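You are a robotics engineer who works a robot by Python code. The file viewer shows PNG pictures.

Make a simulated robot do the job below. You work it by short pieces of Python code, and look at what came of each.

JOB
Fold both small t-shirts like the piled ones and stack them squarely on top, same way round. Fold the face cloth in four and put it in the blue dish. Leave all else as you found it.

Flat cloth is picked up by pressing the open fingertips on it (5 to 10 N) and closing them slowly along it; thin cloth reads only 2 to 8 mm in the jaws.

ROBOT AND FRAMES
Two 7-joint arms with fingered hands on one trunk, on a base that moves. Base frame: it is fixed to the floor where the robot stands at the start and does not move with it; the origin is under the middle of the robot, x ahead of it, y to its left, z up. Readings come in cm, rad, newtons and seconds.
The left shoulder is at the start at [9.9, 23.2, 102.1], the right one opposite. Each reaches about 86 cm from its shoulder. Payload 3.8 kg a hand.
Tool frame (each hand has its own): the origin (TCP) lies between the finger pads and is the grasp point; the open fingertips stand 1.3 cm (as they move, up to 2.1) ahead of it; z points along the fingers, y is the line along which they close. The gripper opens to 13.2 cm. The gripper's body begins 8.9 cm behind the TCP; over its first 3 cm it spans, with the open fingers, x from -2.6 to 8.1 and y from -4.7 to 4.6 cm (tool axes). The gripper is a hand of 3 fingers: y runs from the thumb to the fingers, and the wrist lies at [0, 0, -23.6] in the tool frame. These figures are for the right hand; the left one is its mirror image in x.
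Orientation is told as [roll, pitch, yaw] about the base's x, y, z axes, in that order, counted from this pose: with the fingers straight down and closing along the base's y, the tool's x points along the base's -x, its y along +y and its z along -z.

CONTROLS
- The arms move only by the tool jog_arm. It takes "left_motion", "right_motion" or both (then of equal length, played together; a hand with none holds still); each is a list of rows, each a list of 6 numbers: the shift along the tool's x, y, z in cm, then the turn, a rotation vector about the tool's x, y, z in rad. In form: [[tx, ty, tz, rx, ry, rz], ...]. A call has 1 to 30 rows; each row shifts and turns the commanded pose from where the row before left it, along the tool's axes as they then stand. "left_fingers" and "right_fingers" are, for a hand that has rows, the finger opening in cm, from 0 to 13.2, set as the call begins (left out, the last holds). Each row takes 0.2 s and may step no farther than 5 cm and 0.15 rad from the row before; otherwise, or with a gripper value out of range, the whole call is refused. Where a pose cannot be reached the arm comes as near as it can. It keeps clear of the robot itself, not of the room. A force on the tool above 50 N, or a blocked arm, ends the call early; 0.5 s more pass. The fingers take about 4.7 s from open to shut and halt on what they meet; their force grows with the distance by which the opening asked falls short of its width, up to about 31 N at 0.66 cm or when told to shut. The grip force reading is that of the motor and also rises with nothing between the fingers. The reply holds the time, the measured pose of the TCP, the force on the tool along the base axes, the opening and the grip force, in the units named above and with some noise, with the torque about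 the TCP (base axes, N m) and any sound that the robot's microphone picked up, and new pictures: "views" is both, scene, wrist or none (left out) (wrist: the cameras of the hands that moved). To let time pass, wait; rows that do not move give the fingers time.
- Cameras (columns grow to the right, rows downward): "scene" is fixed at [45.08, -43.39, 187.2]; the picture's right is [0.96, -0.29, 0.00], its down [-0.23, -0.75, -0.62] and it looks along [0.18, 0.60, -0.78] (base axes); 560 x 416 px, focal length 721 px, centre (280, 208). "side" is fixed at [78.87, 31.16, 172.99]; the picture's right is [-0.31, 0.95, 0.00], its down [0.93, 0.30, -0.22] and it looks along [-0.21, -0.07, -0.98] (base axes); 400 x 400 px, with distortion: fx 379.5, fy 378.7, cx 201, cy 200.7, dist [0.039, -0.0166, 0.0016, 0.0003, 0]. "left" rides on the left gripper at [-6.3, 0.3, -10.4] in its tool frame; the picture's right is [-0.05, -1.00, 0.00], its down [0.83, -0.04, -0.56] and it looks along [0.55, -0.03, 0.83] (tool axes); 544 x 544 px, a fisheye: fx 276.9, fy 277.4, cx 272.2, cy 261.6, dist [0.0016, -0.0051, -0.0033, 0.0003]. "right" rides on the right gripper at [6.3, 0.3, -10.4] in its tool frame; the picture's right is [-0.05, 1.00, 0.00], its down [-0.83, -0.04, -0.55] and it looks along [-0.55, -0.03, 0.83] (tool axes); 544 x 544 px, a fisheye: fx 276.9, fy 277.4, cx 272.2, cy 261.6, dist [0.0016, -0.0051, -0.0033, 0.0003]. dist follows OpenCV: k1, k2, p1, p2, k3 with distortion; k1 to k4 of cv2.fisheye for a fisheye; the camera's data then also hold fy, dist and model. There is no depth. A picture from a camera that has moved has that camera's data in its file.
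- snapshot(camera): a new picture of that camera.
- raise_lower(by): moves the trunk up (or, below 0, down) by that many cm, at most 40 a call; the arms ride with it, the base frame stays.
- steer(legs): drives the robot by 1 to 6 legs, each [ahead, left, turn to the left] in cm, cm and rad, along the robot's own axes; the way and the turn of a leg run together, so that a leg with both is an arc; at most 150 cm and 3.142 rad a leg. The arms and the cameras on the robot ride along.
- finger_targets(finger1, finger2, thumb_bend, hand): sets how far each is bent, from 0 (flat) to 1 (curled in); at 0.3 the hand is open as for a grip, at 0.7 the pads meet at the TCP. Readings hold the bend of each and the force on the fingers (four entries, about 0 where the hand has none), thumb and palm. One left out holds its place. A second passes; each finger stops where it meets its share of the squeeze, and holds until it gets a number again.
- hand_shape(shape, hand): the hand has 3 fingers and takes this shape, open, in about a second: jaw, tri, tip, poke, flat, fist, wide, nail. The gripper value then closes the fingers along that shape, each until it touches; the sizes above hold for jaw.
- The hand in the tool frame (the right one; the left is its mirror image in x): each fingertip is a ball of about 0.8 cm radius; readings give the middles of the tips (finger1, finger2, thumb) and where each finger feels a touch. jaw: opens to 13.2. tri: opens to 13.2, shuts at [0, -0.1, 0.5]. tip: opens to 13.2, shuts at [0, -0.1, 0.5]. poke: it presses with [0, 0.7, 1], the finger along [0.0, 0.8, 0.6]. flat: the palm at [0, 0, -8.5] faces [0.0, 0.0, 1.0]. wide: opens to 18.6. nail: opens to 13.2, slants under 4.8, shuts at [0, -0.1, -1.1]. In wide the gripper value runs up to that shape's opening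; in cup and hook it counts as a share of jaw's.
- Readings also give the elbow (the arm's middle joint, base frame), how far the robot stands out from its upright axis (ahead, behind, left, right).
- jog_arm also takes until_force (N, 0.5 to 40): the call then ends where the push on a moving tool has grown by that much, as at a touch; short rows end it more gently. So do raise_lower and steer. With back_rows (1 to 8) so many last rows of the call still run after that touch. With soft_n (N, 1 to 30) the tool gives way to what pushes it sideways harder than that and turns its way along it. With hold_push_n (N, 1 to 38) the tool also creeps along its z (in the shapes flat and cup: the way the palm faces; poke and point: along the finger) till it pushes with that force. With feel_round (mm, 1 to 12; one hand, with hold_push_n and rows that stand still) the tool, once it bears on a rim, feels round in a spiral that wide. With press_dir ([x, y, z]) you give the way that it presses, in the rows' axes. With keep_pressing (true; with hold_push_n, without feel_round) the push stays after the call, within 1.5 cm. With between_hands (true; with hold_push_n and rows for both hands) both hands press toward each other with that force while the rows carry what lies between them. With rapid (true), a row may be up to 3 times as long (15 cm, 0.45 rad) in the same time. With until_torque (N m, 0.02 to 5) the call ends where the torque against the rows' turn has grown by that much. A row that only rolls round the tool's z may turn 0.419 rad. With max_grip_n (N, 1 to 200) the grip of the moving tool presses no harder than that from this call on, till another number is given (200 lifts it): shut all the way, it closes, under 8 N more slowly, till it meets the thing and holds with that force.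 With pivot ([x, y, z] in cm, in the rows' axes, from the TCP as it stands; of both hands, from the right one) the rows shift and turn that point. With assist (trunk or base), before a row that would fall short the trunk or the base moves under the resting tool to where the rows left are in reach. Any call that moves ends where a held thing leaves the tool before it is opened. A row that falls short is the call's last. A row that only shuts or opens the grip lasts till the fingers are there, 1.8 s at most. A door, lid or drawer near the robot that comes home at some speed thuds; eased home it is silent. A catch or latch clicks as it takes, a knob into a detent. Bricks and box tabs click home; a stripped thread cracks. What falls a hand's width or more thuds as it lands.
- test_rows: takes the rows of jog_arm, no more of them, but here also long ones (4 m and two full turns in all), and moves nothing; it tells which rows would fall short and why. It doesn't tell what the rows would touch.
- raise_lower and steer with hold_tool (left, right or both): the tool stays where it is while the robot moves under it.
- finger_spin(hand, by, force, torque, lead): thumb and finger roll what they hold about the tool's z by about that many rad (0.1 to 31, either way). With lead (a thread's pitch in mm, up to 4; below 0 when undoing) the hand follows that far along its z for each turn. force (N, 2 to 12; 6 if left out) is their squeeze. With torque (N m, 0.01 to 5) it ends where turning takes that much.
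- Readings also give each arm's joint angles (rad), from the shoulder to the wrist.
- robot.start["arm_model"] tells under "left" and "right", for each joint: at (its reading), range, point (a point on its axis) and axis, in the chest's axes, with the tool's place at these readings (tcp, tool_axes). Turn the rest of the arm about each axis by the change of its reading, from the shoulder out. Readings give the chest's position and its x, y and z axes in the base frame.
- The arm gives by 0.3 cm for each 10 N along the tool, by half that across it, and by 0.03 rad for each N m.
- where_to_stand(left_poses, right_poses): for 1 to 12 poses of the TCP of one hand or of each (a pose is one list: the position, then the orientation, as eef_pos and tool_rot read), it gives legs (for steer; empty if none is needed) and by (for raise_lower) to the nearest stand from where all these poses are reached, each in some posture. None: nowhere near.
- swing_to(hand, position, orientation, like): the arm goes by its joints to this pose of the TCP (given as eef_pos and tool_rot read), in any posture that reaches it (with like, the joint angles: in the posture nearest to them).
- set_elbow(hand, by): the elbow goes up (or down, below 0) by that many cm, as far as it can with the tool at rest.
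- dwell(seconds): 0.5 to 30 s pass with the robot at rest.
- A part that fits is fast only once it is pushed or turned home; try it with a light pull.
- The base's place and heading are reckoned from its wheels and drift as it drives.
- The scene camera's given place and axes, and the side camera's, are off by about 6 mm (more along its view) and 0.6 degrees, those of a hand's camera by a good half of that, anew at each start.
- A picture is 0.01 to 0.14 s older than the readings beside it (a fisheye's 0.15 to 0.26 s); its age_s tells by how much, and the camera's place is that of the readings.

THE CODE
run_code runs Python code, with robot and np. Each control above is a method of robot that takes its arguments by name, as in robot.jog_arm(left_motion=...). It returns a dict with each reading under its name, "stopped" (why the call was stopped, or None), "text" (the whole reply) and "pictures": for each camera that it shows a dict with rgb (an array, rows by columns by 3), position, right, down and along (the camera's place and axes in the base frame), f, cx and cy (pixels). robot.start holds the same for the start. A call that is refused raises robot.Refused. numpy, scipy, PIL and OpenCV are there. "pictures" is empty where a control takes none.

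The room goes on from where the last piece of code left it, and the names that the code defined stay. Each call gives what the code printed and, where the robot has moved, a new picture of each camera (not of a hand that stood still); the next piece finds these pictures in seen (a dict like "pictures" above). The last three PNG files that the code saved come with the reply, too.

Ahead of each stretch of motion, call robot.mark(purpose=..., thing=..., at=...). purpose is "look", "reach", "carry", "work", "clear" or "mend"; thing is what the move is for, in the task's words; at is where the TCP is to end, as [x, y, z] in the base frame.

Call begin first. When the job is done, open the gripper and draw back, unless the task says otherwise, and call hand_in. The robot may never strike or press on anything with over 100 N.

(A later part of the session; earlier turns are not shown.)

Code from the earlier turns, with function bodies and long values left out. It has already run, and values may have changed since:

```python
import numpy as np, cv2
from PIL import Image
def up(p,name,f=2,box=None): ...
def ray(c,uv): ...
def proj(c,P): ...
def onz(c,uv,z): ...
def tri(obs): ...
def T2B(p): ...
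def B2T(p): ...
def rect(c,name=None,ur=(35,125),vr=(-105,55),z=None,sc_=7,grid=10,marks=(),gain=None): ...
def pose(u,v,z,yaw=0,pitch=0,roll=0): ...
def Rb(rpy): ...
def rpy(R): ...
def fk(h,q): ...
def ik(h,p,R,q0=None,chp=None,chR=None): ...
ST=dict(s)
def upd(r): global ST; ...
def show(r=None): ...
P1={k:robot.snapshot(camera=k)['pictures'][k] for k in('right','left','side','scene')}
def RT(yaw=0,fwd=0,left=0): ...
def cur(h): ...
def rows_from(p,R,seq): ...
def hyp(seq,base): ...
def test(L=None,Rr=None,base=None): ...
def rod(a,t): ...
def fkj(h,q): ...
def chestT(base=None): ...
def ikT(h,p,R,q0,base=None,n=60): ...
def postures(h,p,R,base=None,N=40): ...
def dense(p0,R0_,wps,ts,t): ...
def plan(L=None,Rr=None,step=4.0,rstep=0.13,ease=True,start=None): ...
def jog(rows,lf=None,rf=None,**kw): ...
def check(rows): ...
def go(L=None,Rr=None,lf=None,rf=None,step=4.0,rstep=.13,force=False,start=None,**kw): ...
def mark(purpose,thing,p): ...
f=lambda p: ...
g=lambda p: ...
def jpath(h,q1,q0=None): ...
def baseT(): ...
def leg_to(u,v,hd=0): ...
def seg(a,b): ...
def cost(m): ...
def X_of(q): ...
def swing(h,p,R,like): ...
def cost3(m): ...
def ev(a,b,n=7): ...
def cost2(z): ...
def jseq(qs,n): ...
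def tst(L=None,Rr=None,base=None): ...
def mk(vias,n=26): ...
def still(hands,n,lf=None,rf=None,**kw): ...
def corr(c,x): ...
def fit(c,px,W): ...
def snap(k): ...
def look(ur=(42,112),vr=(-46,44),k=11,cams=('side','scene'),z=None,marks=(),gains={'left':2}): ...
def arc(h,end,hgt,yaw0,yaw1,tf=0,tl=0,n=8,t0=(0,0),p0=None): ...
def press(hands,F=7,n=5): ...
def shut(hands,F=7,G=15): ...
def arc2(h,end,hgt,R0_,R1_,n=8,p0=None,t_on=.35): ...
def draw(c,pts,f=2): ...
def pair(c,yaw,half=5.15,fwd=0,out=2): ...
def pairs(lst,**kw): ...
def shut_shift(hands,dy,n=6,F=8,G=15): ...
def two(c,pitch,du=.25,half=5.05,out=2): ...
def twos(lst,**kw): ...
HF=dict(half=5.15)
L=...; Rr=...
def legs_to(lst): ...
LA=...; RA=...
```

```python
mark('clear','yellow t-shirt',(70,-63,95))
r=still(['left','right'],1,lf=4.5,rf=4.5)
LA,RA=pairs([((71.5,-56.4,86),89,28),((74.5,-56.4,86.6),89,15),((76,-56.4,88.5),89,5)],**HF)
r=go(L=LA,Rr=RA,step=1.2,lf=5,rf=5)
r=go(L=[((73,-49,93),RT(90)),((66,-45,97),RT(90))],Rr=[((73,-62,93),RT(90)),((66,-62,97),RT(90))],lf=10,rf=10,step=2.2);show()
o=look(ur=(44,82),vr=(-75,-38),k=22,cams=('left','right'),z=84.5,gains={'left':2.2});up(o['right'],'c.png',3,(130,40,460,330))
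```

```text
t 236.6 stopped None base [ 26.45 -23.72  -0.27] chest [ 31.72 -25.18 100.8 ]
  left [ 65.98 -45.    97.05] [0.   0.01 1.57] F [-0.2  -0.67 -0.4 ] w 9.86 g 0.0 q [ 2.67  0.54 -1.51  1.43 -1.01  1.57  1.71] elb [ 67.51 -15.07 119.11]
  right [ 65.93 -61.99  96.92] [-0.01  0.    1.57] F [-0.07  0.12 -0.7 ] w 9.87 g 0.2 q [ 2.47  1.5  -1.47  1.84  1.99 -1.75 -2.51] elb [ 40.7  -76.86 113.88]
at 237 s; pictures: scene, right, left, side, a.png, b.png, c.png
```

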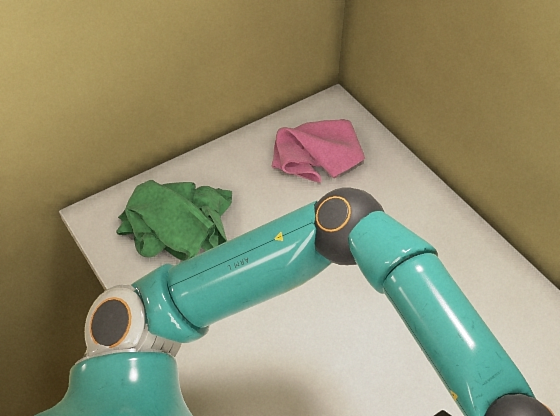

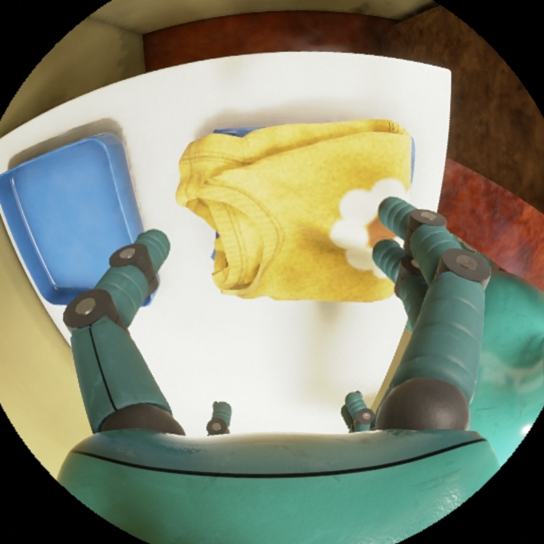

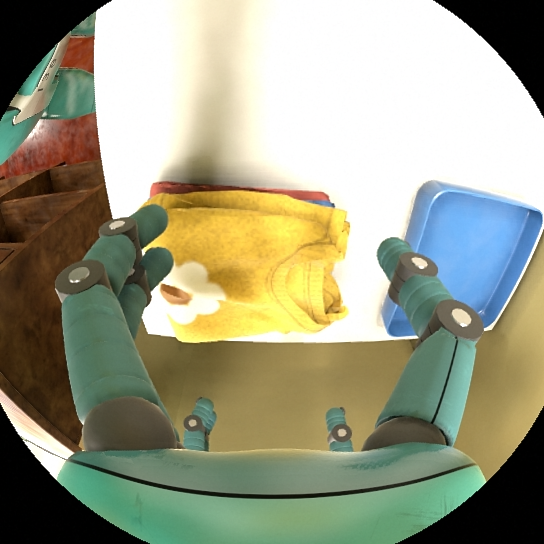

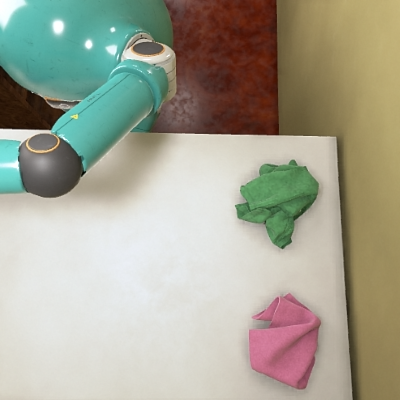

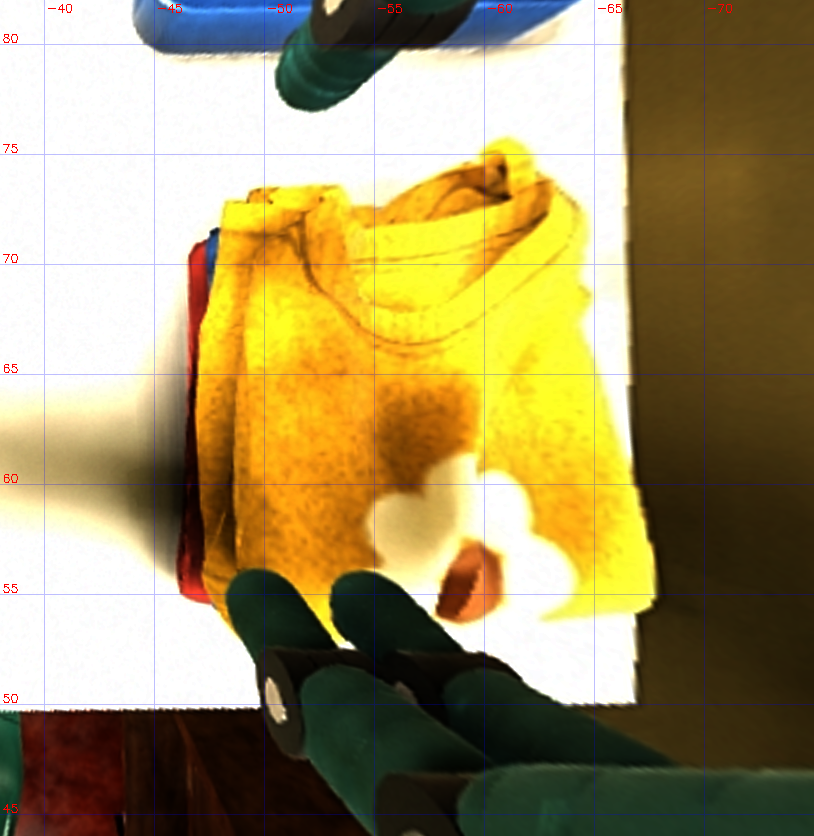

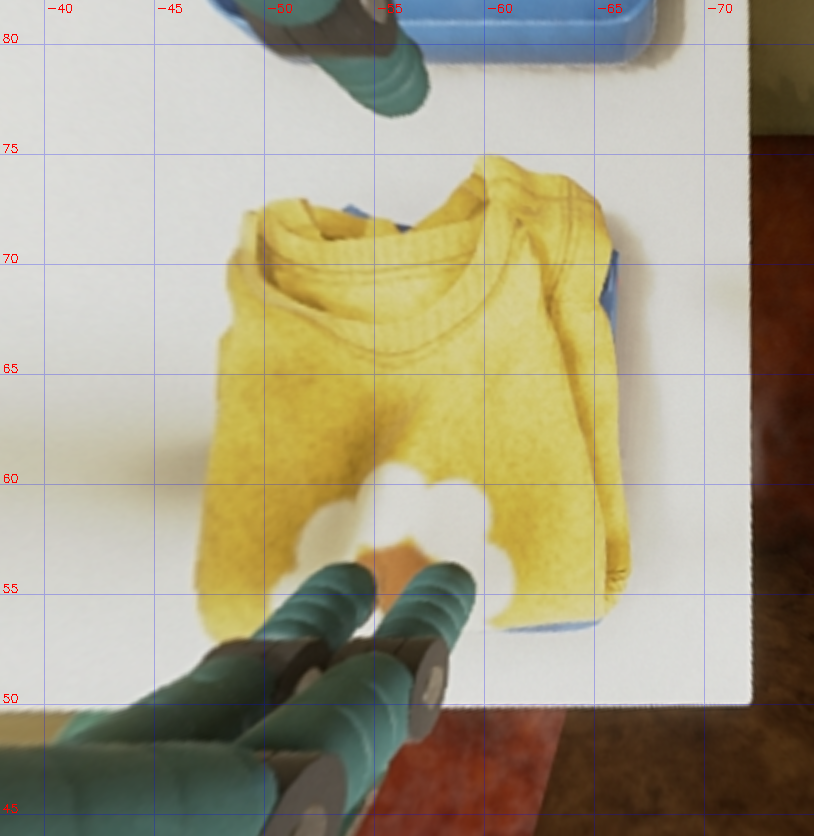

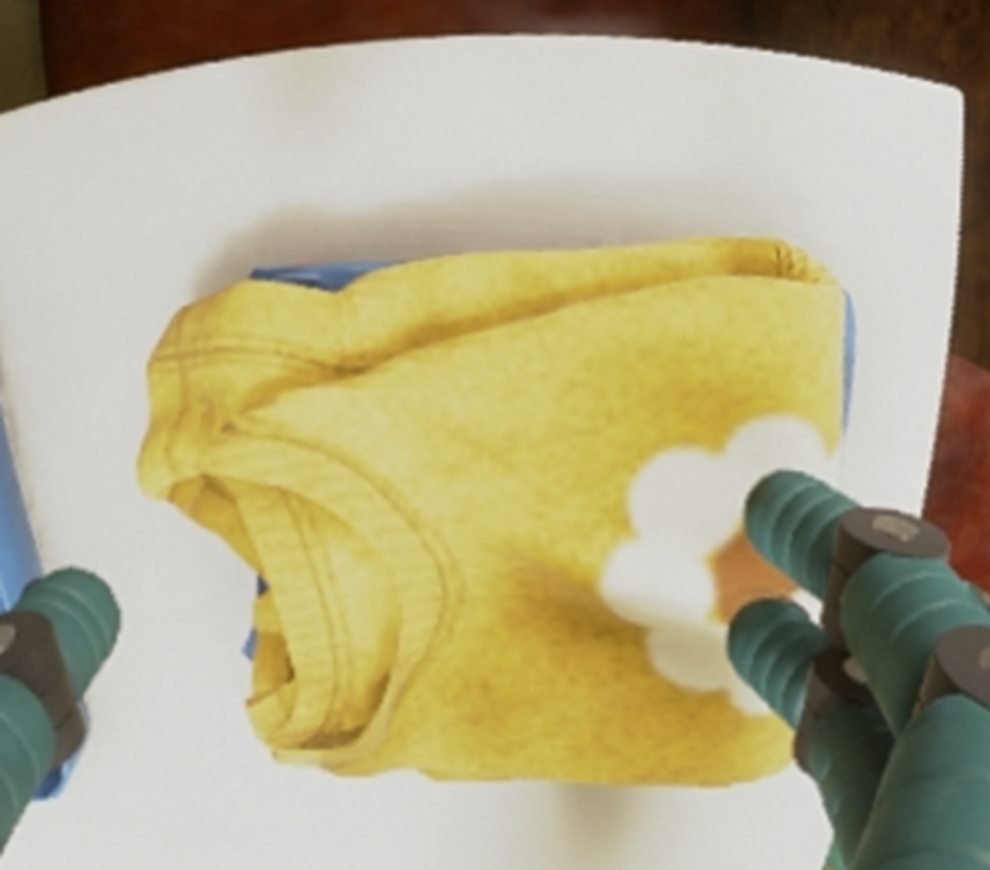

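```python
def avg(k,n=6):
    ps=[snap(k) for _ in range(n)];p=dict(ps[0]);p['rgb']=np.mean([q['rgb'].astype(float) for q in ps],0).round().astype(np.uint8);return p
def crop(p,name,box,f,gam=.75):
    im=Image.fromarray((255*(p['rgb']/255.)**gam).astype(np.uint8)).crop(box);im=im.resize((int(im.width*f),int(im.height*f)),Image.BICUBIC)
    if name: im.save(name)
    return np.array(im)
G={'scene':avg('scene'),'side':avg('side')}
crop(G['scene'],'a.png',(108,170,244,272),8);crop(G['side'],'b.png',(228,150,328,256),9);crop(P1['left'],'c.png',(150,0,360,175),5,1.3);
```

```text
at 237 s; pictures: a.png, b.png, c.png
```

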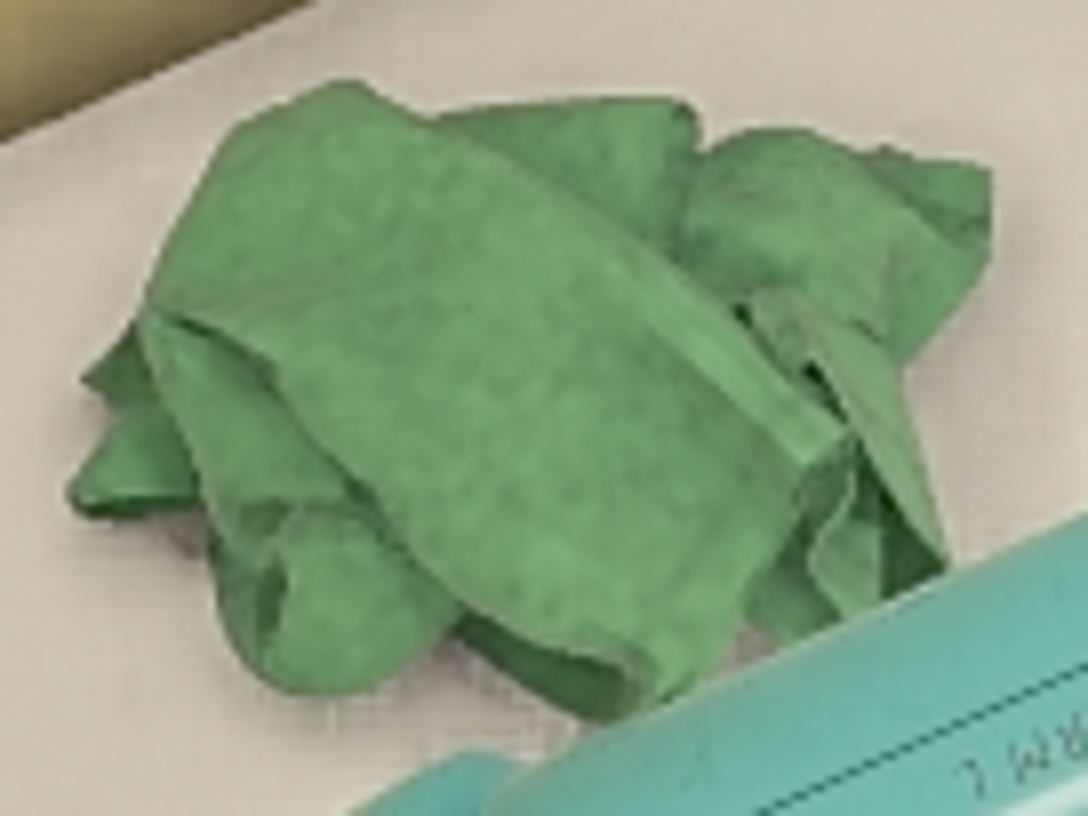

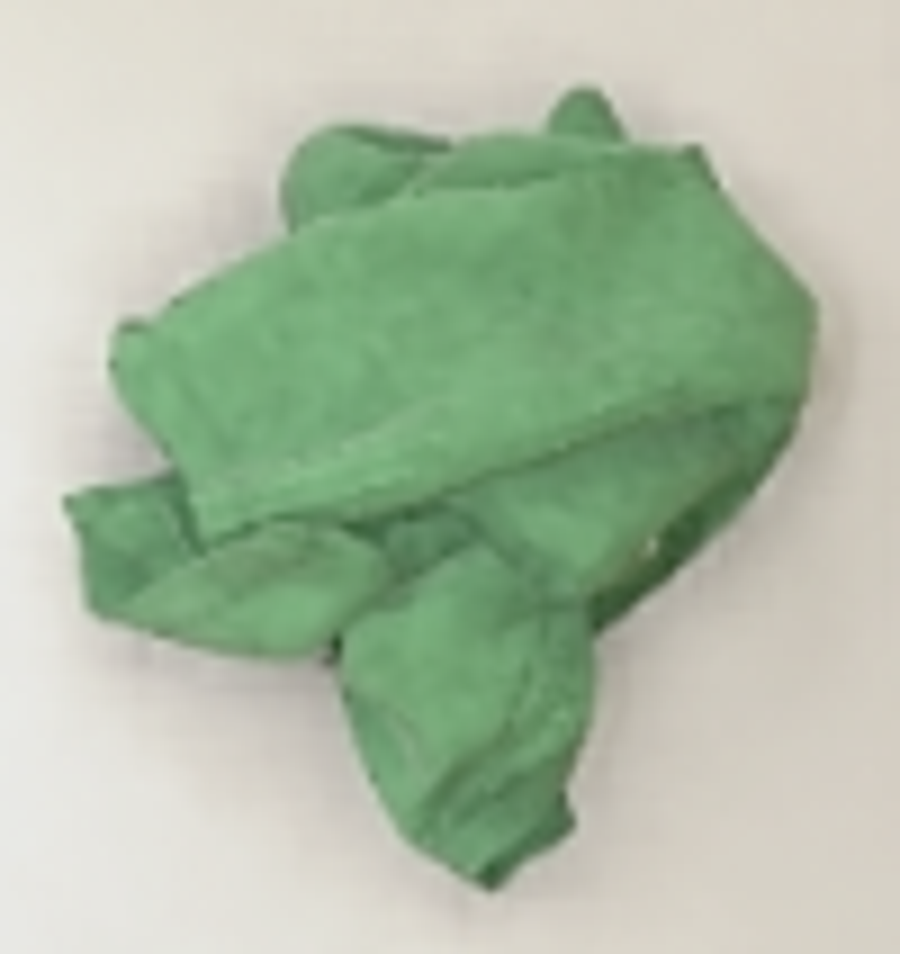

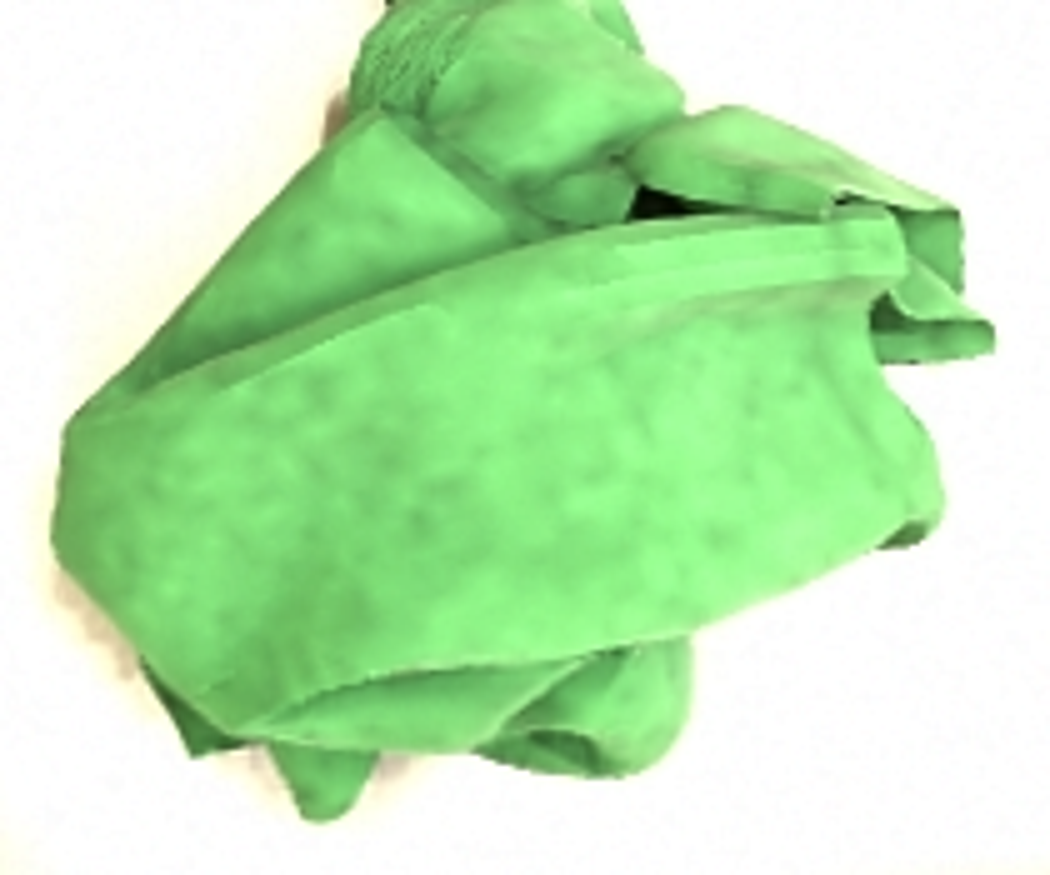

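```python
show()
print(baseT())
import inspect
look((42,112),(-40,45),8,('side','scene'))
```

```text
t 236.6 stopped None base [ 26.45 -23.72  -0.27] chest [ 31.72 -25.18 100.8 ]
  left [ 65.98 -45.    97.05] [0.   0.01 1.57] F [-0.2  -0.67 -0.4 ] w 9.86 g 0.0 q [ 2.67  0.54 -1.51  1.43 -1.01  1.57  1.71] elb [ 67.51 -15.07 119.11]
  right [ 65.93 -61.99  96.92] [-0.01  0.    1.57] F [-0.07  0.12 -0.7 ] w 9.87 g 0.2 q [ 2.47  1.5  -1.47  1.84  1.99 -1.75 -2.51] elb [ 40.7  -76.86 113.88]
[ 26.45 -23.72  -0.27]
at 237 s; pictures: a.png, b.png
```

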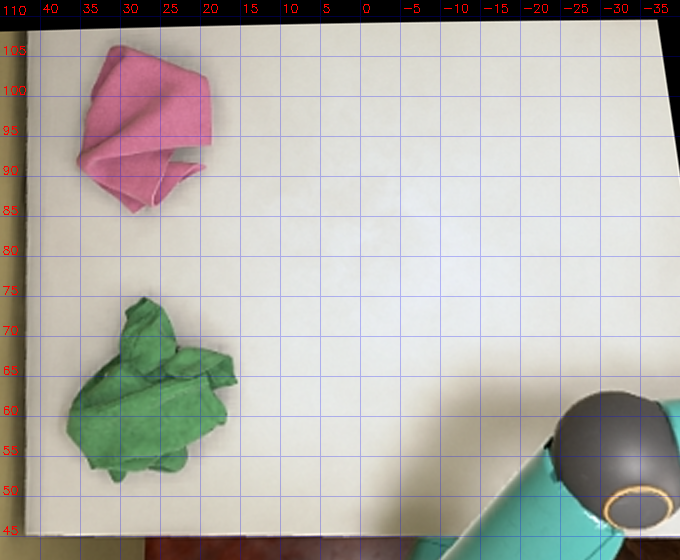

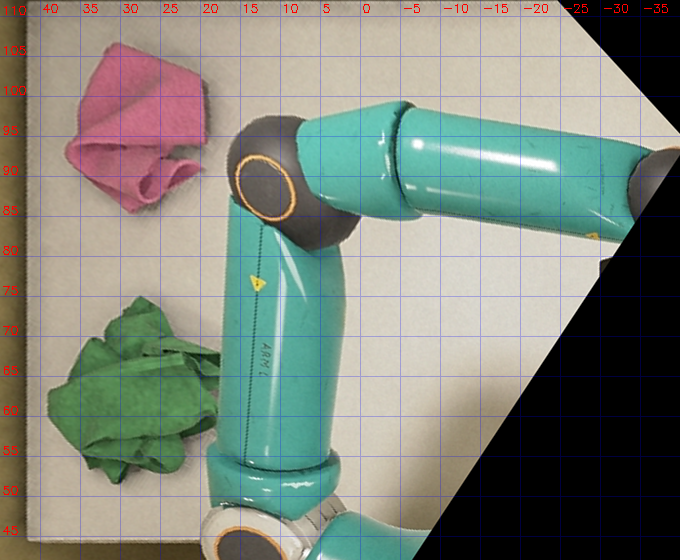

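```python
import cv2
from PIL import Image
cs=avg('side',8); cc=avg('scene',8)
def zoomT(c,name,ur,vr,z,f=8,gam=0.8):
    pts=[proj(c,T2B(np.array([u,v,zz]))) for u in ur for v in vr for zz in (78.3,z)]
    pts=np.array(pts); x0,y0=np.floor(pts.min(0)).astype(int); x1,y1=np.ceil(pts.max(0)).astype(int)
    x0=max(x0,0);y0=max(y0,0)
    im=np.asarray(c['rgb'])[y0:y1,x0:x1].astype(np.float32)
    im=cv2.resize(im,None,fx=f,fy=f,interpolation=cv2.INTER_CUBIC)
    im=255*(np.clip(im,0,255)/255)**gam
    im=np.clip(im,0,255).astype(np.uint8).copy()
    for x in range((x0//10+1)*10,x1,10):
        cv2.putText(im,str(x),(int((x-x0+.5)*f)-10,12),0,0.4,(255,0,0),1); cv2.line(im,(int((x-x0+.5)*f),14),(int((x-x0+.5)*f),22),(255,0,0),1)
    for y in range((y0//10+1)*10,y1,10):
        cv2.putText(im,str(y),(0,int((y-y0+.5)*f)+4),0,0.4,(255,0,0),1); cv2.line(im,(26,int((y-y0+.5)*f)),(34,int((y-y0+.5)*f)),(255,0,0),1)
    Image.fromarray(im).save(name); print(name,(x0,y0,x1,y1))
zoomT(cs,'a.png',(50,78),(13,39),86,f=7,gam=0.7)
zoomT(cc,'b.png',(52,76),(15,38),86,f=5,gam=0.7)
```

```text
Traceback (most recent call last):
  File "code85", line 17, in <module>
    zoomT(cs,'a.png',(50,78),(13,39),86,f=7,gam=0.7)
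    ~~~~~^^^^^^^^^^^^^^^^^^^^^^^^^^^^^^^^^^^^^^^^^^^
  File "code85", line 6, in zoomT
    pts=np.array(pts); x0,y0=np.floor(pts.min(0)).astype(int); x1,y1=np.ceil(pts.max(0)).astype(int)
                       ^^^^^
ValueError: not enough values to unpack (expected 2, got 1)
at 237 s; pictures: none, as the robot has not moved
```

```python
print(proj(cs,T2B(np.array([60,20,80.]))), T2B(np.array([60,20,80.])))
def pT(c,p): return np.asarray(proj(c,T2B(np.array(p,float)))).reshape(-1)[:2]
def zoomT(c,name,ur,vr,z,f=8,gam=0.8,marks=(),gain=1.0):
    pts=np.array([pT(c,[u,v,zz]) for u in ur for v in vr for zz in (78.3,z)])
    x0,y0=np.floor(pts.min(0)).astype(int); x1,y1=np.ceil(pts.max(0)).astype(int)
    x0=max(x0,0);y0=max(y0,0)
    im=np.asarray(c['rgb'])[y0:y1,x0:x1].astype(np.float32)*gain
    im=cv2.resize(im,None,fx=f,fy=f,interpolation=cv2.INTER_CUBIC)
    im=255*(np.clip(im,0,255)/255)**gam
    im=np.clip(im,0,255).astype(np.uint8).copy()
    for x in range((x0//10+1)*10,x1,10):
        cv2.putText(im,str(x),(int((x-x0+.5)*f)-10,12),0,0.4,(255,0,0),1); cv2.line(im,(int((x-x0+.5)*f),14),(int((x-x0+.5)*f),22),(255,0,0),1)
    for y in range((y0//10+1)*10,y1,10):
        cv2.putText(im,str(y),(0,int((y-y0+.5)*f)+4),0,0.4,(255,0,0),1); cv2.line(im,(26,int((y-y0+.5)*f)),(34,int((y-y0+.5)*f)),(255,0,0),1)
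    for m in marks:
        q=pT(c,m); cv2.circle(im,(int((q[0]-x0+.5)*f),int((q[1]-y0+.5)*f)),4,(255,0,255),1)
    Image.fromarray(im).save(name); print(name,(x0,y0,x1,y1))
zoomT(cs,'a.png',(50,78),(13,39),86,f=7,gam=0.7)
zoomT(cc,'b.png',(52,76),(15,38),86,f=5,gam=0.7)
```

```text
[[253.59 187.59]] [51.7  36.43 80.  ]
a.png (np.int64(224), np.int64(140), np.int64(344), np.int64(263))
b.png (np.int64(94), np.int64(129), np.int64(270), np.int64(290))
at 237 s; pictures: a.png, b.png
```

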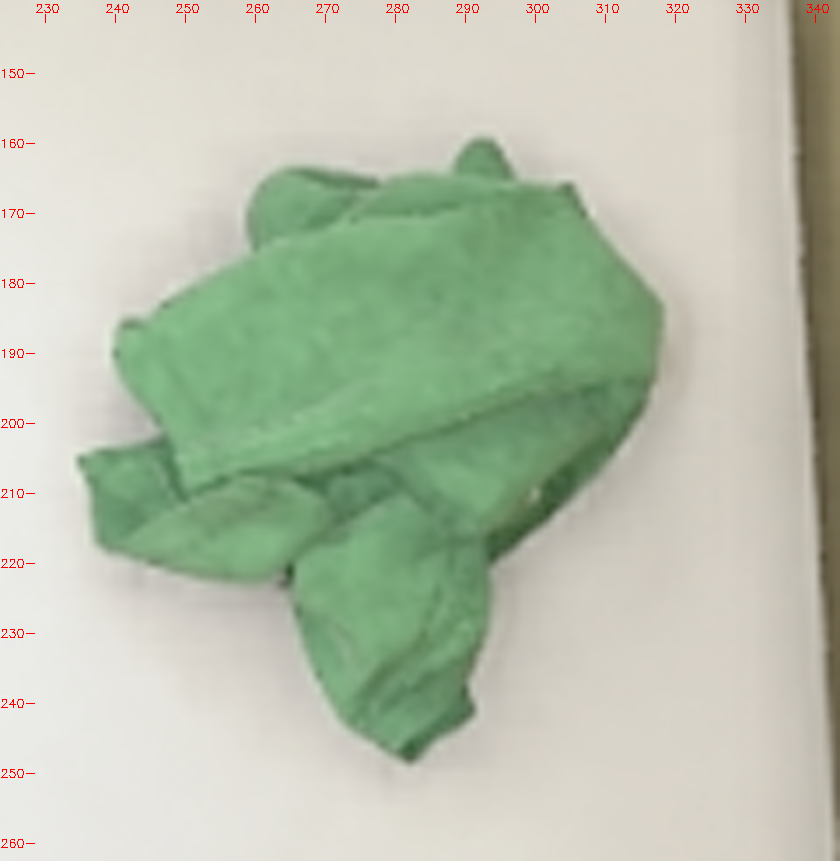

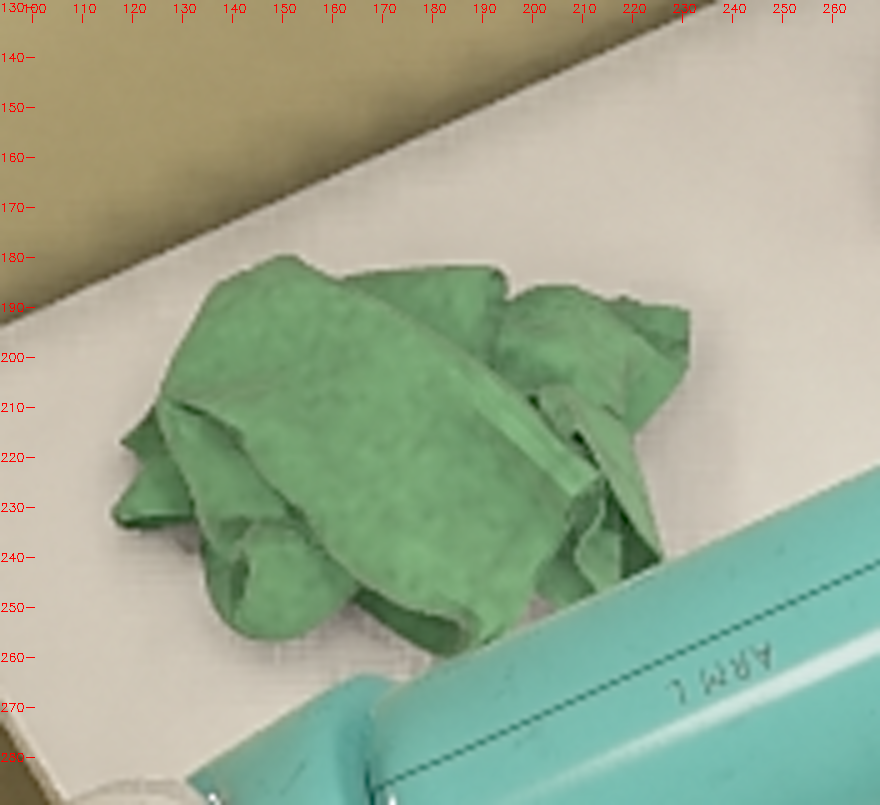

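```python
for nm,a,b in [('corner',(250.3,208.7),(212,225)),('corner2',(250.5,205),(207,228)),('hem near',(241,187),(190,257)),('hem mid',(245,198),(201,242)),('ridge',(317,187),(150,180)),('ridge2',(305,167),(126,209)),('lobe tip',(282,248),(231,191)),('lobe2',(260,208),(203,207)),('cuff',(238,217),(226,241)),('near lobe',(263,164),(141,253)),('tip',(292,160),(117,232))]:
    r=tri([(cs,a),(cc,b)])
    print(nm, r if not isinstance(r,tuple) else (B2T(r[0]).round(1), np.round(r[1],2)))
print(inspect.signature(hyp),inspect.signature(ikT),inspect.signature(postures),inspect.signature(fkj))
print(go.__doc__, tst.__doc__)
```

```text
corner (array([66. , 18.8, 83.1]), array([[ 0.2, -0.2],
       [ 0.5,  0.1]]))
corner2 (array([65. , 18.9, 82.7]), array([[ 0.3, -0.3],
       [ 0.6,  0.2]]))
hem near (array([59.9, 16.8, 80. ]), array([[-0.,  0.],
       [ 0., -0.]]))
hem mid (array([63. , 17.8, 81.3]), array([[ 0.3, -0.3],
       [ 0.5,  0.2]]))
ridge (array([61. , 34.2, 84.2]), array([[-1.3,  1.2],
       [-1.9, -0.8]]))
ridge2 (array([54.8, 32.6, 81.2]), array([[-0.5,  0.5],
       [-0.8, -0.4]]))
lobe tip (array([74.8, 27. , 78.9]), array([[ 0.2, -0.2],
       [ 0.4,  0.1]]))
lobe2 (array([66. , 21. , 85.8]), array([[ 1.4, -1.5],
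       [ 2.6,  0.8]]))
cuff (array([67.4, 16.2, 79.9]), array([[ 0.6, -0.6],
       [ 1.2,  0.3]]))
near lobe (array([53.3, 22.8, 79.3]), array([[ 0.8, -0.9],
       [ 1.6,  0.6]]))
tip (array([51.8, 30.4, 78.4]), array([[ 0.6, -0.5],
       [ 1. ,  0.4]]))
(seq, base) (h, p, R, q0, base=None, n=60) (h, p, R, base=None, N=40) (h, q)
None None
at 237 s; pictures: none, as the robot has not moved
```

```python
B0=(12,-14,0)
print(RT(0,0,50).round(2)); print(cur('left'))
try:
    print(hyp([(np.array([63.3,10,92]),RT(0,0,50))],B0))
except Exception as e: print(e)
r=tst(L=[(np.array([60,-5,97.]),RT(40,0,25)),(np.array([63.3,11,90.5]),RT(0,0,50)),(np.array([63.3,20.5,82.7]),RT(0,0,50)),(np.array([63.3,20.5,100]),RT(0,10,40)),(np.array([68,5,125]),RT(0,55,20)),(np.array([70,0,138]),RT(0,70,0))],base=B0)
print(r)
q=ikT('left',np.array([63.3,20.5,82.7]),RT(0,0,50),np.array(ST['left']['joints']) if 'joints' in ST.get('left',{}) else np.array([2.67,.54,-1.51,1.43,-1.01,1.57,1.71]),base=B0)
print(q); print(ST.keys())
```

```text
[[-1.    0.    0.  ]
 [ 0.    0.64  0.77]
 [ 0.    0.77 -0.64]]
(array([ 65.98, -45.  ,  97.05]), array([[ 0.  , -1.  , -0.  ],
       [-1.  , -0.  , -0.01],
       [ 0.  ,  0.  , -1.  ]]))
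[(array([ 82.29, -14.25,  92.  ]), array([[-0.96,  0.17,  0.2 ],
       [ 0.27,  0.62,  0.74],
       [ 0.  ,  0.77, -0.64]]))]
['every row is in reach']
(array([ 2.36,  1.12, -1.95,  1.86, -1.72,  1.9 , -0.43]), np.float64(0.0001711546611224405), array([[ 19.15,   3.39,  99.74],
       [ 22.14,   9.26, 101.78],
       [ 29.59,  14.62, 104.85],
       [ 48.86,  25.14, 110.85],
       [ 55.32,  18.56, 107.1 ],
       [ 63.29,   2.39,  97.89],
       [ 63.29,   6.61,  94.36]]))
dict_keys(['stopped', 'text', 't', 'left_eef_pos', 'left_tool_rot', 'left_wrist_force', 'left_torque', 'left_gripper_width', 'left_grasp_force', 'left_shape', 'left_bend', 'left_finger forces', 'left_fingertips', 'left_joint angles', 'left_elbow', 'right_eef_pos', 'right_tool_rot', 'right_wrist_force', 'right_torque', 'right_gripper_width', 'right_grasp_force', 'right_shape', 'right_bend', 'right_finger forces', 'right_fingertips', 'right_joint angles', 'right_elbow', 'trunk travel left (down, up)', 'robot x, y, heading', 'stands out', 'chest position', 'chest axes', 'pictures', 'arm_model', "right joints allow a turn about the tool's z of", "left joints allow a turn about the tool's z of", 'left_mean force', 'right_mean force', 'stops so far', 'stopped in leg 1', 'stopped in row 2 (right hand)'])
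at 237 s; pictures: scene, side
```

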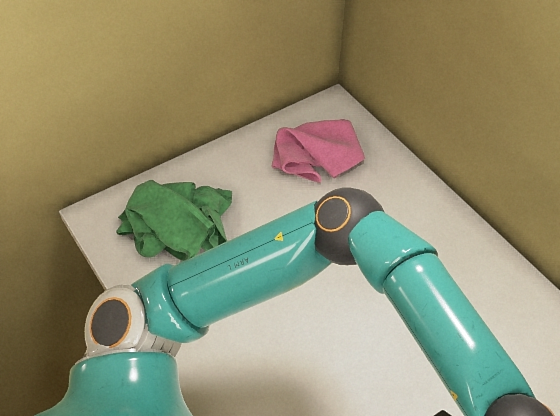

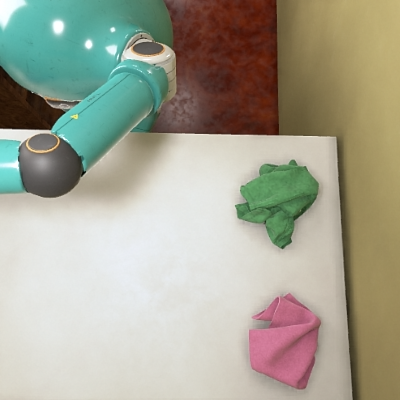

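```python
mark('reach','green t-shirt',(63.3,20.5,82.7))
upd(robot.steer(legs=legs_to([(12,-14,0)])))
show()
go(L=[(np.array([60,-5,97.]),RT(40,0,25)),(np.array([63.3,11,90.5]),RT(0,0,50))],lf=5.0,views='wrist')
show()
```

```text
t 238.4 stopped None base [ 11.92 -13.88   0.  ] chest [ 17.38 -13.88 100.78]
  left [ 55.7  -23.84  97.04] [0.   0.   1.84] F [ 0.56 -0.9  -0.6 ] w 9.86 g 0.1 q [ 2.67  0.54 -1.51  1.43 -1.01  1.57  1.71] elb [ 49.24   5.35 119.11]
  right [ 60.21 -40.25  96.95] [-0.01  0.    1.84] F [-0.3  0.4 -0.6] w 9.87 g 0.0 q [ 2.47  1.5  -1.47  1.83  1.99 -1.75 -2.51] elb [ 39.94 -61.29 113.9 ]
t 243.0 stopped None base [ 11.95 -13.89   0.  ] chest [ 17.41 -13.89 100.72]
  left [63.31 10.85 90.48] [ 0.87 -0.    0.  ] F [ 1.94 -1.52  0.2 ] w 5.06 g 0.1 q [ 2.62  0.87 -2.03  1.73 -1.41  1.93 -0.41] elb [ 49.57  16.62 117.3 ]
  right [ 60.2  -40.24  96.92] [-0.01  0.    1.84] F [-0.22 -0.04 -0.6 ] w 9.87 g 0.1 q [ 2.47  1.5  -1.47  1.83  1.99 -1.75 -2.51] elb [ 39.93 -61.3  113.8 ]
at 243 s; pictures: scene, right, left, side
```

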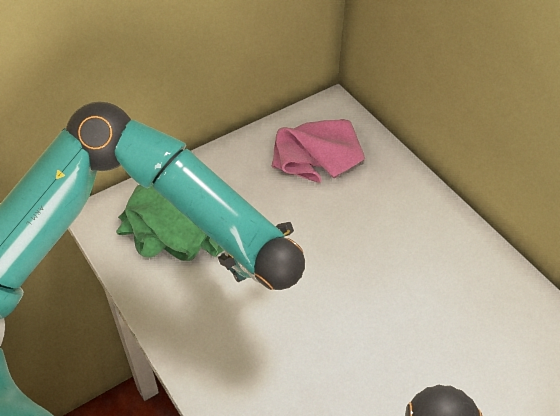

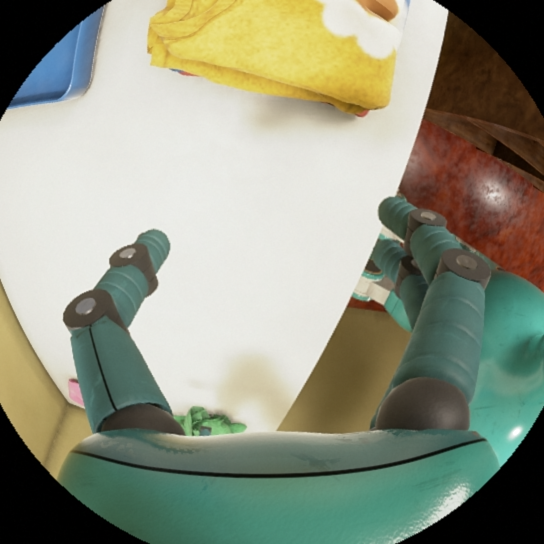

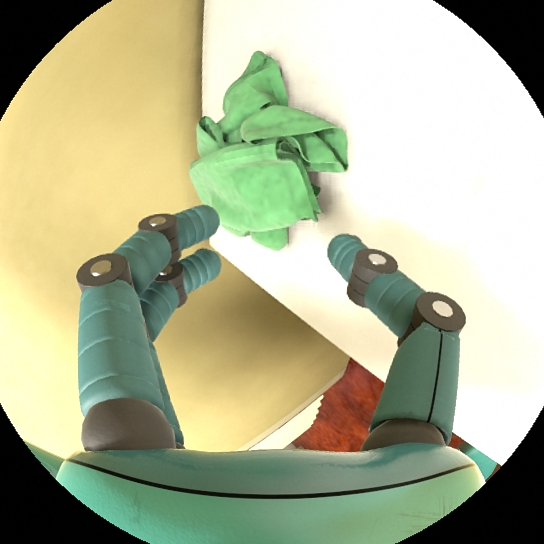

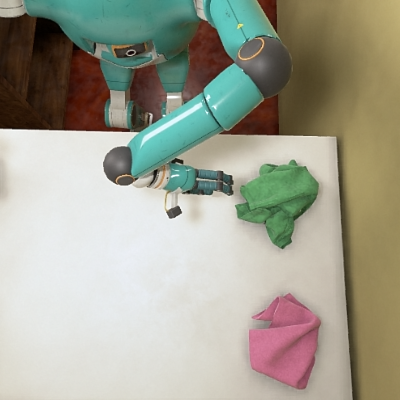

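```python
cl=avg('left',5)
zoomT(cl,'a.png',(52,72),(14,26),85,f=6,gam=1.3)
```

```text
a.png (np.int64(214), np.int64(62), np.int64(380), np.int64(327))
at 243 s; pictures: a.png
```

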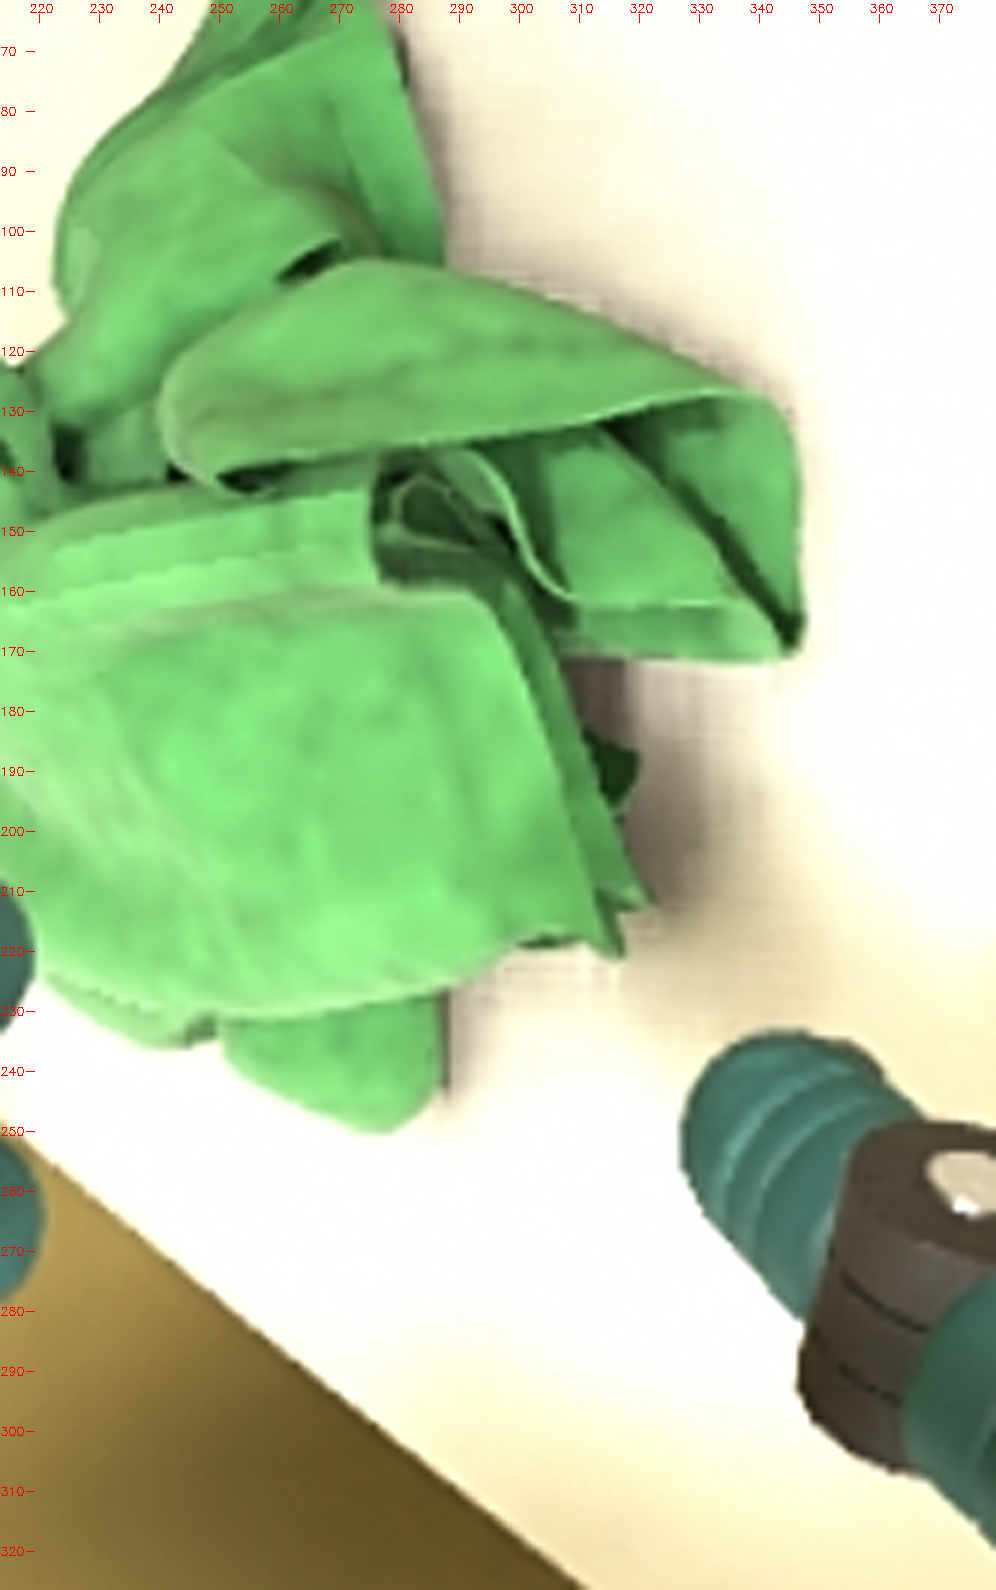

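```python
for nm,a,b,c_ in [('corner',(276,143),(250.3,208.7),(212,225)),('hem near',(316,220),(241,185.5),(186,259)),('hem near2',(322,212),(240,190),(192,256)),('cuff',(346,169),(235,204.5),None),('cuff2',(340,128),(238,217),(226,241)),('lobe tip',(259,52),(282,248),(231,191))]:
    l=[(cl,a),(cs,b)]
    r=tri(l); print(nm,B2T(r[0]).round(1),np.round(r[1],1).tolist())
    if c_:
        r=tri([(cl,a),(cc,c_)]); print('   scene',B2T(r[0]).round(1),np.round(r[1],1).tolist())
for px in [(292,161),(300,163),(305,178),(310,190),(308,172),(308,163)]:
    print(px,[B2T(onz(cl,px,z)).round(1).tolist() for z in (79,80.5,82)])
print([B2T(np.array(t)).round(1) for t in np.array(ST['left_fingertips']).reshape(-1,3)] , ST['left_fingertips'])
```

```text
corner [66.2 18.6 83.9] [[-0.0, 0.1], [-0.0, 0.1]]
   scene [66.  18.9 83.3] [[2.6, 1.6], [0.1, -1.3]]
hem near [59.7 16.8 80.3] [[0.0, 0.5], [0.1, 0.2]]
   scene [59.3 17.3 79.5] [[1.2, 0.4], [-0.2, -0.6]]
hem near2 [60.6 16.6 80. ] [[-0.0, -1.1], [-0.1, -0.3]]
   scene [60.4 16.9 79.8] [[-1.3, -0.4], [0.2, 0.6]]
cuff [64.4 15.4 79.1] [[-0.3, 1.7], [0.0, 0.6]]
cuff2 [67.7 16.1 79.8] [[-0.5, 1.3], [-0.1, 0.5]]
   scene [67.7 17.1 78.6] [[-1.8, -0.5], [0.3, 0.8]]
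lobe tip [74.7 26.8 79.6] [[0.7, -1.6], [0.2, -0.7]]
   scene [74.4 26.2 80.1] [[0.4, 0.7], [0.3, -0.3]]
(292, 161) [[[63.7, 21.7, 79.0]], [[64.2, 20.2, 80.5]], [[64.6, 18.7, 82.0]]]
(300, 163) [[[63.7, 20.6, 79.0]], [[64.2, 19.2, 80.5]], [[64.7, 17.8, 82.0]]]
(305, 178) [[[62.5, 19.8, 79.0]], [[63.1, 18.5, 80.5]], [[63.6, 17.1, 82.0]]]
(310, 190) [[[61.5, 19.1, 79.0]], [[62.2, 17.8, 80.5]], [[62.8, 16.5, 82.0]]]
(308, 172) [[[63.1, 19.5, 79.0]], [[63.7, 18.2, 80.5]], [[64.2, 16.9, 82.0]]]
(308, 163) [[[64.0, 19.7, 79.0]], [[64.4, 18.3, 80.5]], [[64.9, 17.0, 82.0]]]
[array([-0.2,  3.5,  0.5]), array([2.1, 2.9, 0.6]), array([-1. , -3.2,  0.4])] [[-1.2, 3.29, 0.53], [1.15, 3.33, 0.55], [-0.07, -3.39, 0.38]]
at 243 s; pictures: none, as the robot has not moved
```

```python
p0,R0=cur('left')
def tool_pt(c,px,xt,h='left'):
    p,R=cur(h)
    d=np.asarray(ray(c,px)).reshape(-1)[-3:]
    o=B2T(np.array(c['position'])); dT=B2T(np.array(c['position'])+d)-o
    ot=R.T@(o-p); dt=R.T@dT
    s=(xt-ot[0])/dt[0]
    return ot+s*dt
print(np.asarray(ray(cl,(272,261))), cl['along'])
for px,xt in [((345,252),0),((376,259),-1),((396,262),-1),((388,250),-1),((441,308),-1.1),((466,312),-1.1),((456,296),-1.1),((420,280),0),((460,430),0)]:
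    t=tool_pt(cl,px,xt); print(px,t.round(1),[round(t[1]*np.sin(np.radians(a))-t[2]*np.cos(np.radians(a)),1) for a in (45,50,55,60)])
```

```text
[[-0.71  0.44 -0.56]] [-0.71  0.43 -0.56]
(345, 252) [ 0.  -2.1 -2.6] [np.float64(0.3), np.float64(0.0), np.float64(-0.3), np.float64(-0.5)]
(376, 259) [-1.  -0.9 -4.3] [np.float64(2.4), np.float64(2.1), np.float64(1.7), np.float64(1.4)]
(396, 262) [-1.  -1.3 -5. ] [np.float64(2.6), np.float64(2.2), np.float64(1.8), np.float64(1.4)]
(388, 250) [-1.  -2.  -4.5] [np.float64(1.8), np.float64(1.3), np.float64(0.9), np.float64(0.5)]
(441, 308) [-1.1  0.4 -7.3] [np.float64(5.4), np.float64(5.0), np.float64(4.5), np.float64(3.9)]
(466, 312) [-1.1 -0.1 -8.2] [np.float64(5.7), np.float64(5.2), np.float64(4.6), np.float64(4.0)]
(456, 296) [-1.1 -0.7 -7.7] [np.float64(4.9), np.float64(4.4), np.float64(3.8), np.float64(3.2)]
(420, 280) [ 0.  -2.5 -6.1] [np.float64(2.5), np.float64(2.0), np.float64(1.4), np.float64(0.9)]
(460, 430) [ 0.   3.4 -9.4] [np.float64(9.1), np.float64(8.7), np.float64(8.2), np.float64(7.7)]
at 243 s; pictures: none, as the robot has not moved
```

```python
p,R=cur('left'); o=B2T(np.array(cl['position'])); print(p,R.round(2),o,R.T@(o-p))
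for px in [(345,252),(441,308),(272,261)]:
    d=np.asarray(ray(cl,px)).reshape(-1); print(px,d,R.T@B2T(d))
print(pT(cl,p+R@np.array([-0.07,-3.39,0.38])),pT(cl,p+R@np.array([-1.2,3.29,0.53])),pT(cl,p+R@np.array([1.15,3.33,0.55])))
```

```text
[63.31 10.85 90.48] [[-1.   -0.   -0.  ]
 [-0.   -0.18  0.98]
 [-0.    0.98  0.18]] [69.59  3.03 97.45] [-6.3   8.22 -6.48]
(345, 252) [-0.6   0.29 -0.75] [ 0.5  -0.81  0.31]
(441, 308) [-0.54 -0.1  -0.83] [ 0.55 -0.83 -0.08]
(272, 261) [-0.71  0.44 -0.56] [ 0.56 -0.65  0.51]
[307.75 221.05] [203.3  248.08] [207.66 298.11]
at 243 s; pictures: none, as the robot has not moved
```

```python
R0=np.diag([-1.,1.,-1.])
print(cur('left'),RT(0,0,50).round(2),RT(90).round(2))
used=set()
for nm,fn in list(globals().items()):
    if hasattr(fn,'__code__') and getattr(fn,'__globals__',None) is globals():
        def names(co):
            s=set(co.co_names)
            for k in co.co_consts:
                if hasattr(k,'co_names'): s|=names(k)
            return s
        used|={n for n in names(fn.__code__) if n in globals() and not callable(globals()[n]) and not inspect.ismodule(globals()[n])}
print('globals used by helpers:',sorted(used))
for px,xt in [((345,252),0),((376,259),-1),((396,262),-1),((388,250),-1),((441,308),-1.1),((466,312),-1.1),((456,296),-1.1),((420,280),0),((460,430),0)]:
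    t=tool_pt(cl,px,xt); print(px,t.round(1),[float(round(t[1]*np.sin(np.radians(a))-t[2]*np.cos(np.radians(a)),1)) for a in (45,50,55,60)])
```

```text
(array([63.31, 10.85, 90.48]), array([[-1.  , -0.  ,  0.  ],
       [-0.  ,  0.64,  0.77],
       [-0.  ,  0.77, -0.64]])) [[-1.    0.    0.  ]
 [ 0.    0.64  0.77]
 [ 0.    0.77 -0.64]] [[-0. -1.  0.]
 [-1.  0.  0.]
 [ 0.  0. -1.]]
globals used by helpers: ['AM', 'CAL', 'CHX', 'CH_R', 'CH_p', 'LOG', 'MD', 'R0', 'RTg', 'Rl0', 'RzT', 'ST', 'TH', 'Z6', 'ZT', 'cR', 'c_', 'cp', 'p0', 'q0', 'qT', 'r_', 'robot', 'x']
(345, 252) [ 0.  -3.3 -0. ] [-2.3, -2.5, -2.7, -2.8]
(376, 259) [-1.  -3.9 -2.1] [-1.3, -1.6, -2.0, -2.3]
(396, 262) [-1.  -4.7 -2.2] [-1.8, -2.2, -2.6, -3.0]
(388, 250) [-1.  -4.7 -1.3] [-2.4, -2.7, -3.1, -3.4]
(441, 308) [-1.1 -5.3 -5. ] [-0.3, -0.9, -1.5, -2.1]
(466, 312) [-1.1 -6.3 -5.2] [-0.8, -1.5, -2.2, -2.9]
(456, 296) [-1.1 -6.4 -4.4] [-1.4, -2.1, -2.7, -3.3]
(420, 280) [ 0.  -6.4 -2. ] [-3.1, -3.6, -4.1, -4.5]
(460, 430) [ 0.  -5.  -8.7] [2.6, 1.8, 0.9, 0.0]
at 243 s; pictures: none, as the robot has not moved
```

```python
def names(co):
    s=set(co.co_names)
    for k in co.co_consts:
        if hasattr(k,'co_names'): s|=names(k)
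    return s
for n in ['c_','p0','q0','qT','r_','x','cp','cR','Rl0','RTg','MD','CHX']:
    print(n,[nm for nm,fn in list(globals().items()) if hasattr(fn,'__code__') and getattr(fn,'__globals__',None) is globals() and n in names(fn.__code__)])
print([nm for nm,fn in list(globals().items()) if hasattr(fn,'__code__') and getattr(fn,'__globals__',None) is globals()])
```

```text
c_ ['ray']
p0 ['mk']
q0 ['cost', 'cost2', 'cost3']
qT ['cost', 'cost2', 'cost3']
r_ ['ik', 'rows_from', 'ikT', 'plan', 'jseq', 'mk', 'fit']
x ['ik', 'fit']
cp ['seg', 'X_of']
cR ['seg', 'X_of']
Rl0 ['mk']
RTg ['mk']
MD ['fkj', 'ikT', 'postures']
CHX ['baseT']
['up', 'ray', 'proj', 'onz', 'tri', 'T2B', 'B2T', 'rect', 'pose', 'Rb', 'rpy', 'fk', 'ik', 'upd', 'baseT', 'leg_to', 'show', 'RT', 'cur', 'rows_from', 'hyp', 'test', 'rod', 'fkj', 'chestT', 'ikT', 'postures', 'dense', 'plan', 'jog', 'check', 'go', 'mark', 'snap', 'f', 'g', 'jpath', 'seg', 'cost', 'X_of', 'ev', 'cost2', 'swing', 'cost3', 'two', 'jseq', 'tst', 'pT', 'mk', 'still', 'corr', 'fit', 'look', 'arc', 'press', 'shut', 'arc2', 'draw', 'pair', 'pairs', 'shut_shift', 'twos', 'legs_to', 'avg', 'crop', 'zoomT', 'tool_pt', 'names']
at 243 s; pictures: none, as the robot has not moved
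```

```python
Rg=RT(0,0,55)
go(L=[(np.array([62.9,15.0,83.6]),Rg),(np.array([62.9,17.0,82.6]),Rg),(np.array([62.9,20.8,82.6]),Rg)],step=2.5,views='wrist')
show()
cl=snap('left'); zoomT(cl,'a.png',(57,69),(14,26),85,f=3,gam=1.2)
```

```text
t 244.6 stopped None base [ 11.89 -13.88   0.  ] chest [ 17.35 -13.87 100.84]
  left [62.87 20.92 82.58] [0.96 0.   0.  ] F [ 2.1  -1.36  0.2 ] w 5.06 g 0.1 q [ 2.49  1.01 -2.19  1.85 -1.64  1.8  -0.38] elb [ 49.49  21.89 113.6 ]
  right [ 60.21 -40.23  96.92] [-0.01  0.    1.84] F [-0.47 -0.17 -0.4 ] w 9.87 g 0.0 q [ 2.47  1.5  -1.47  1.83  1.99 -1.75 -2.51] elb [ 39.87 -61.27 113.89]
a.png (np.int64(173), np.int64(101), np.int64(505), np.int64(457))
at 245 s; pictures: scene, left, side, a.png
```

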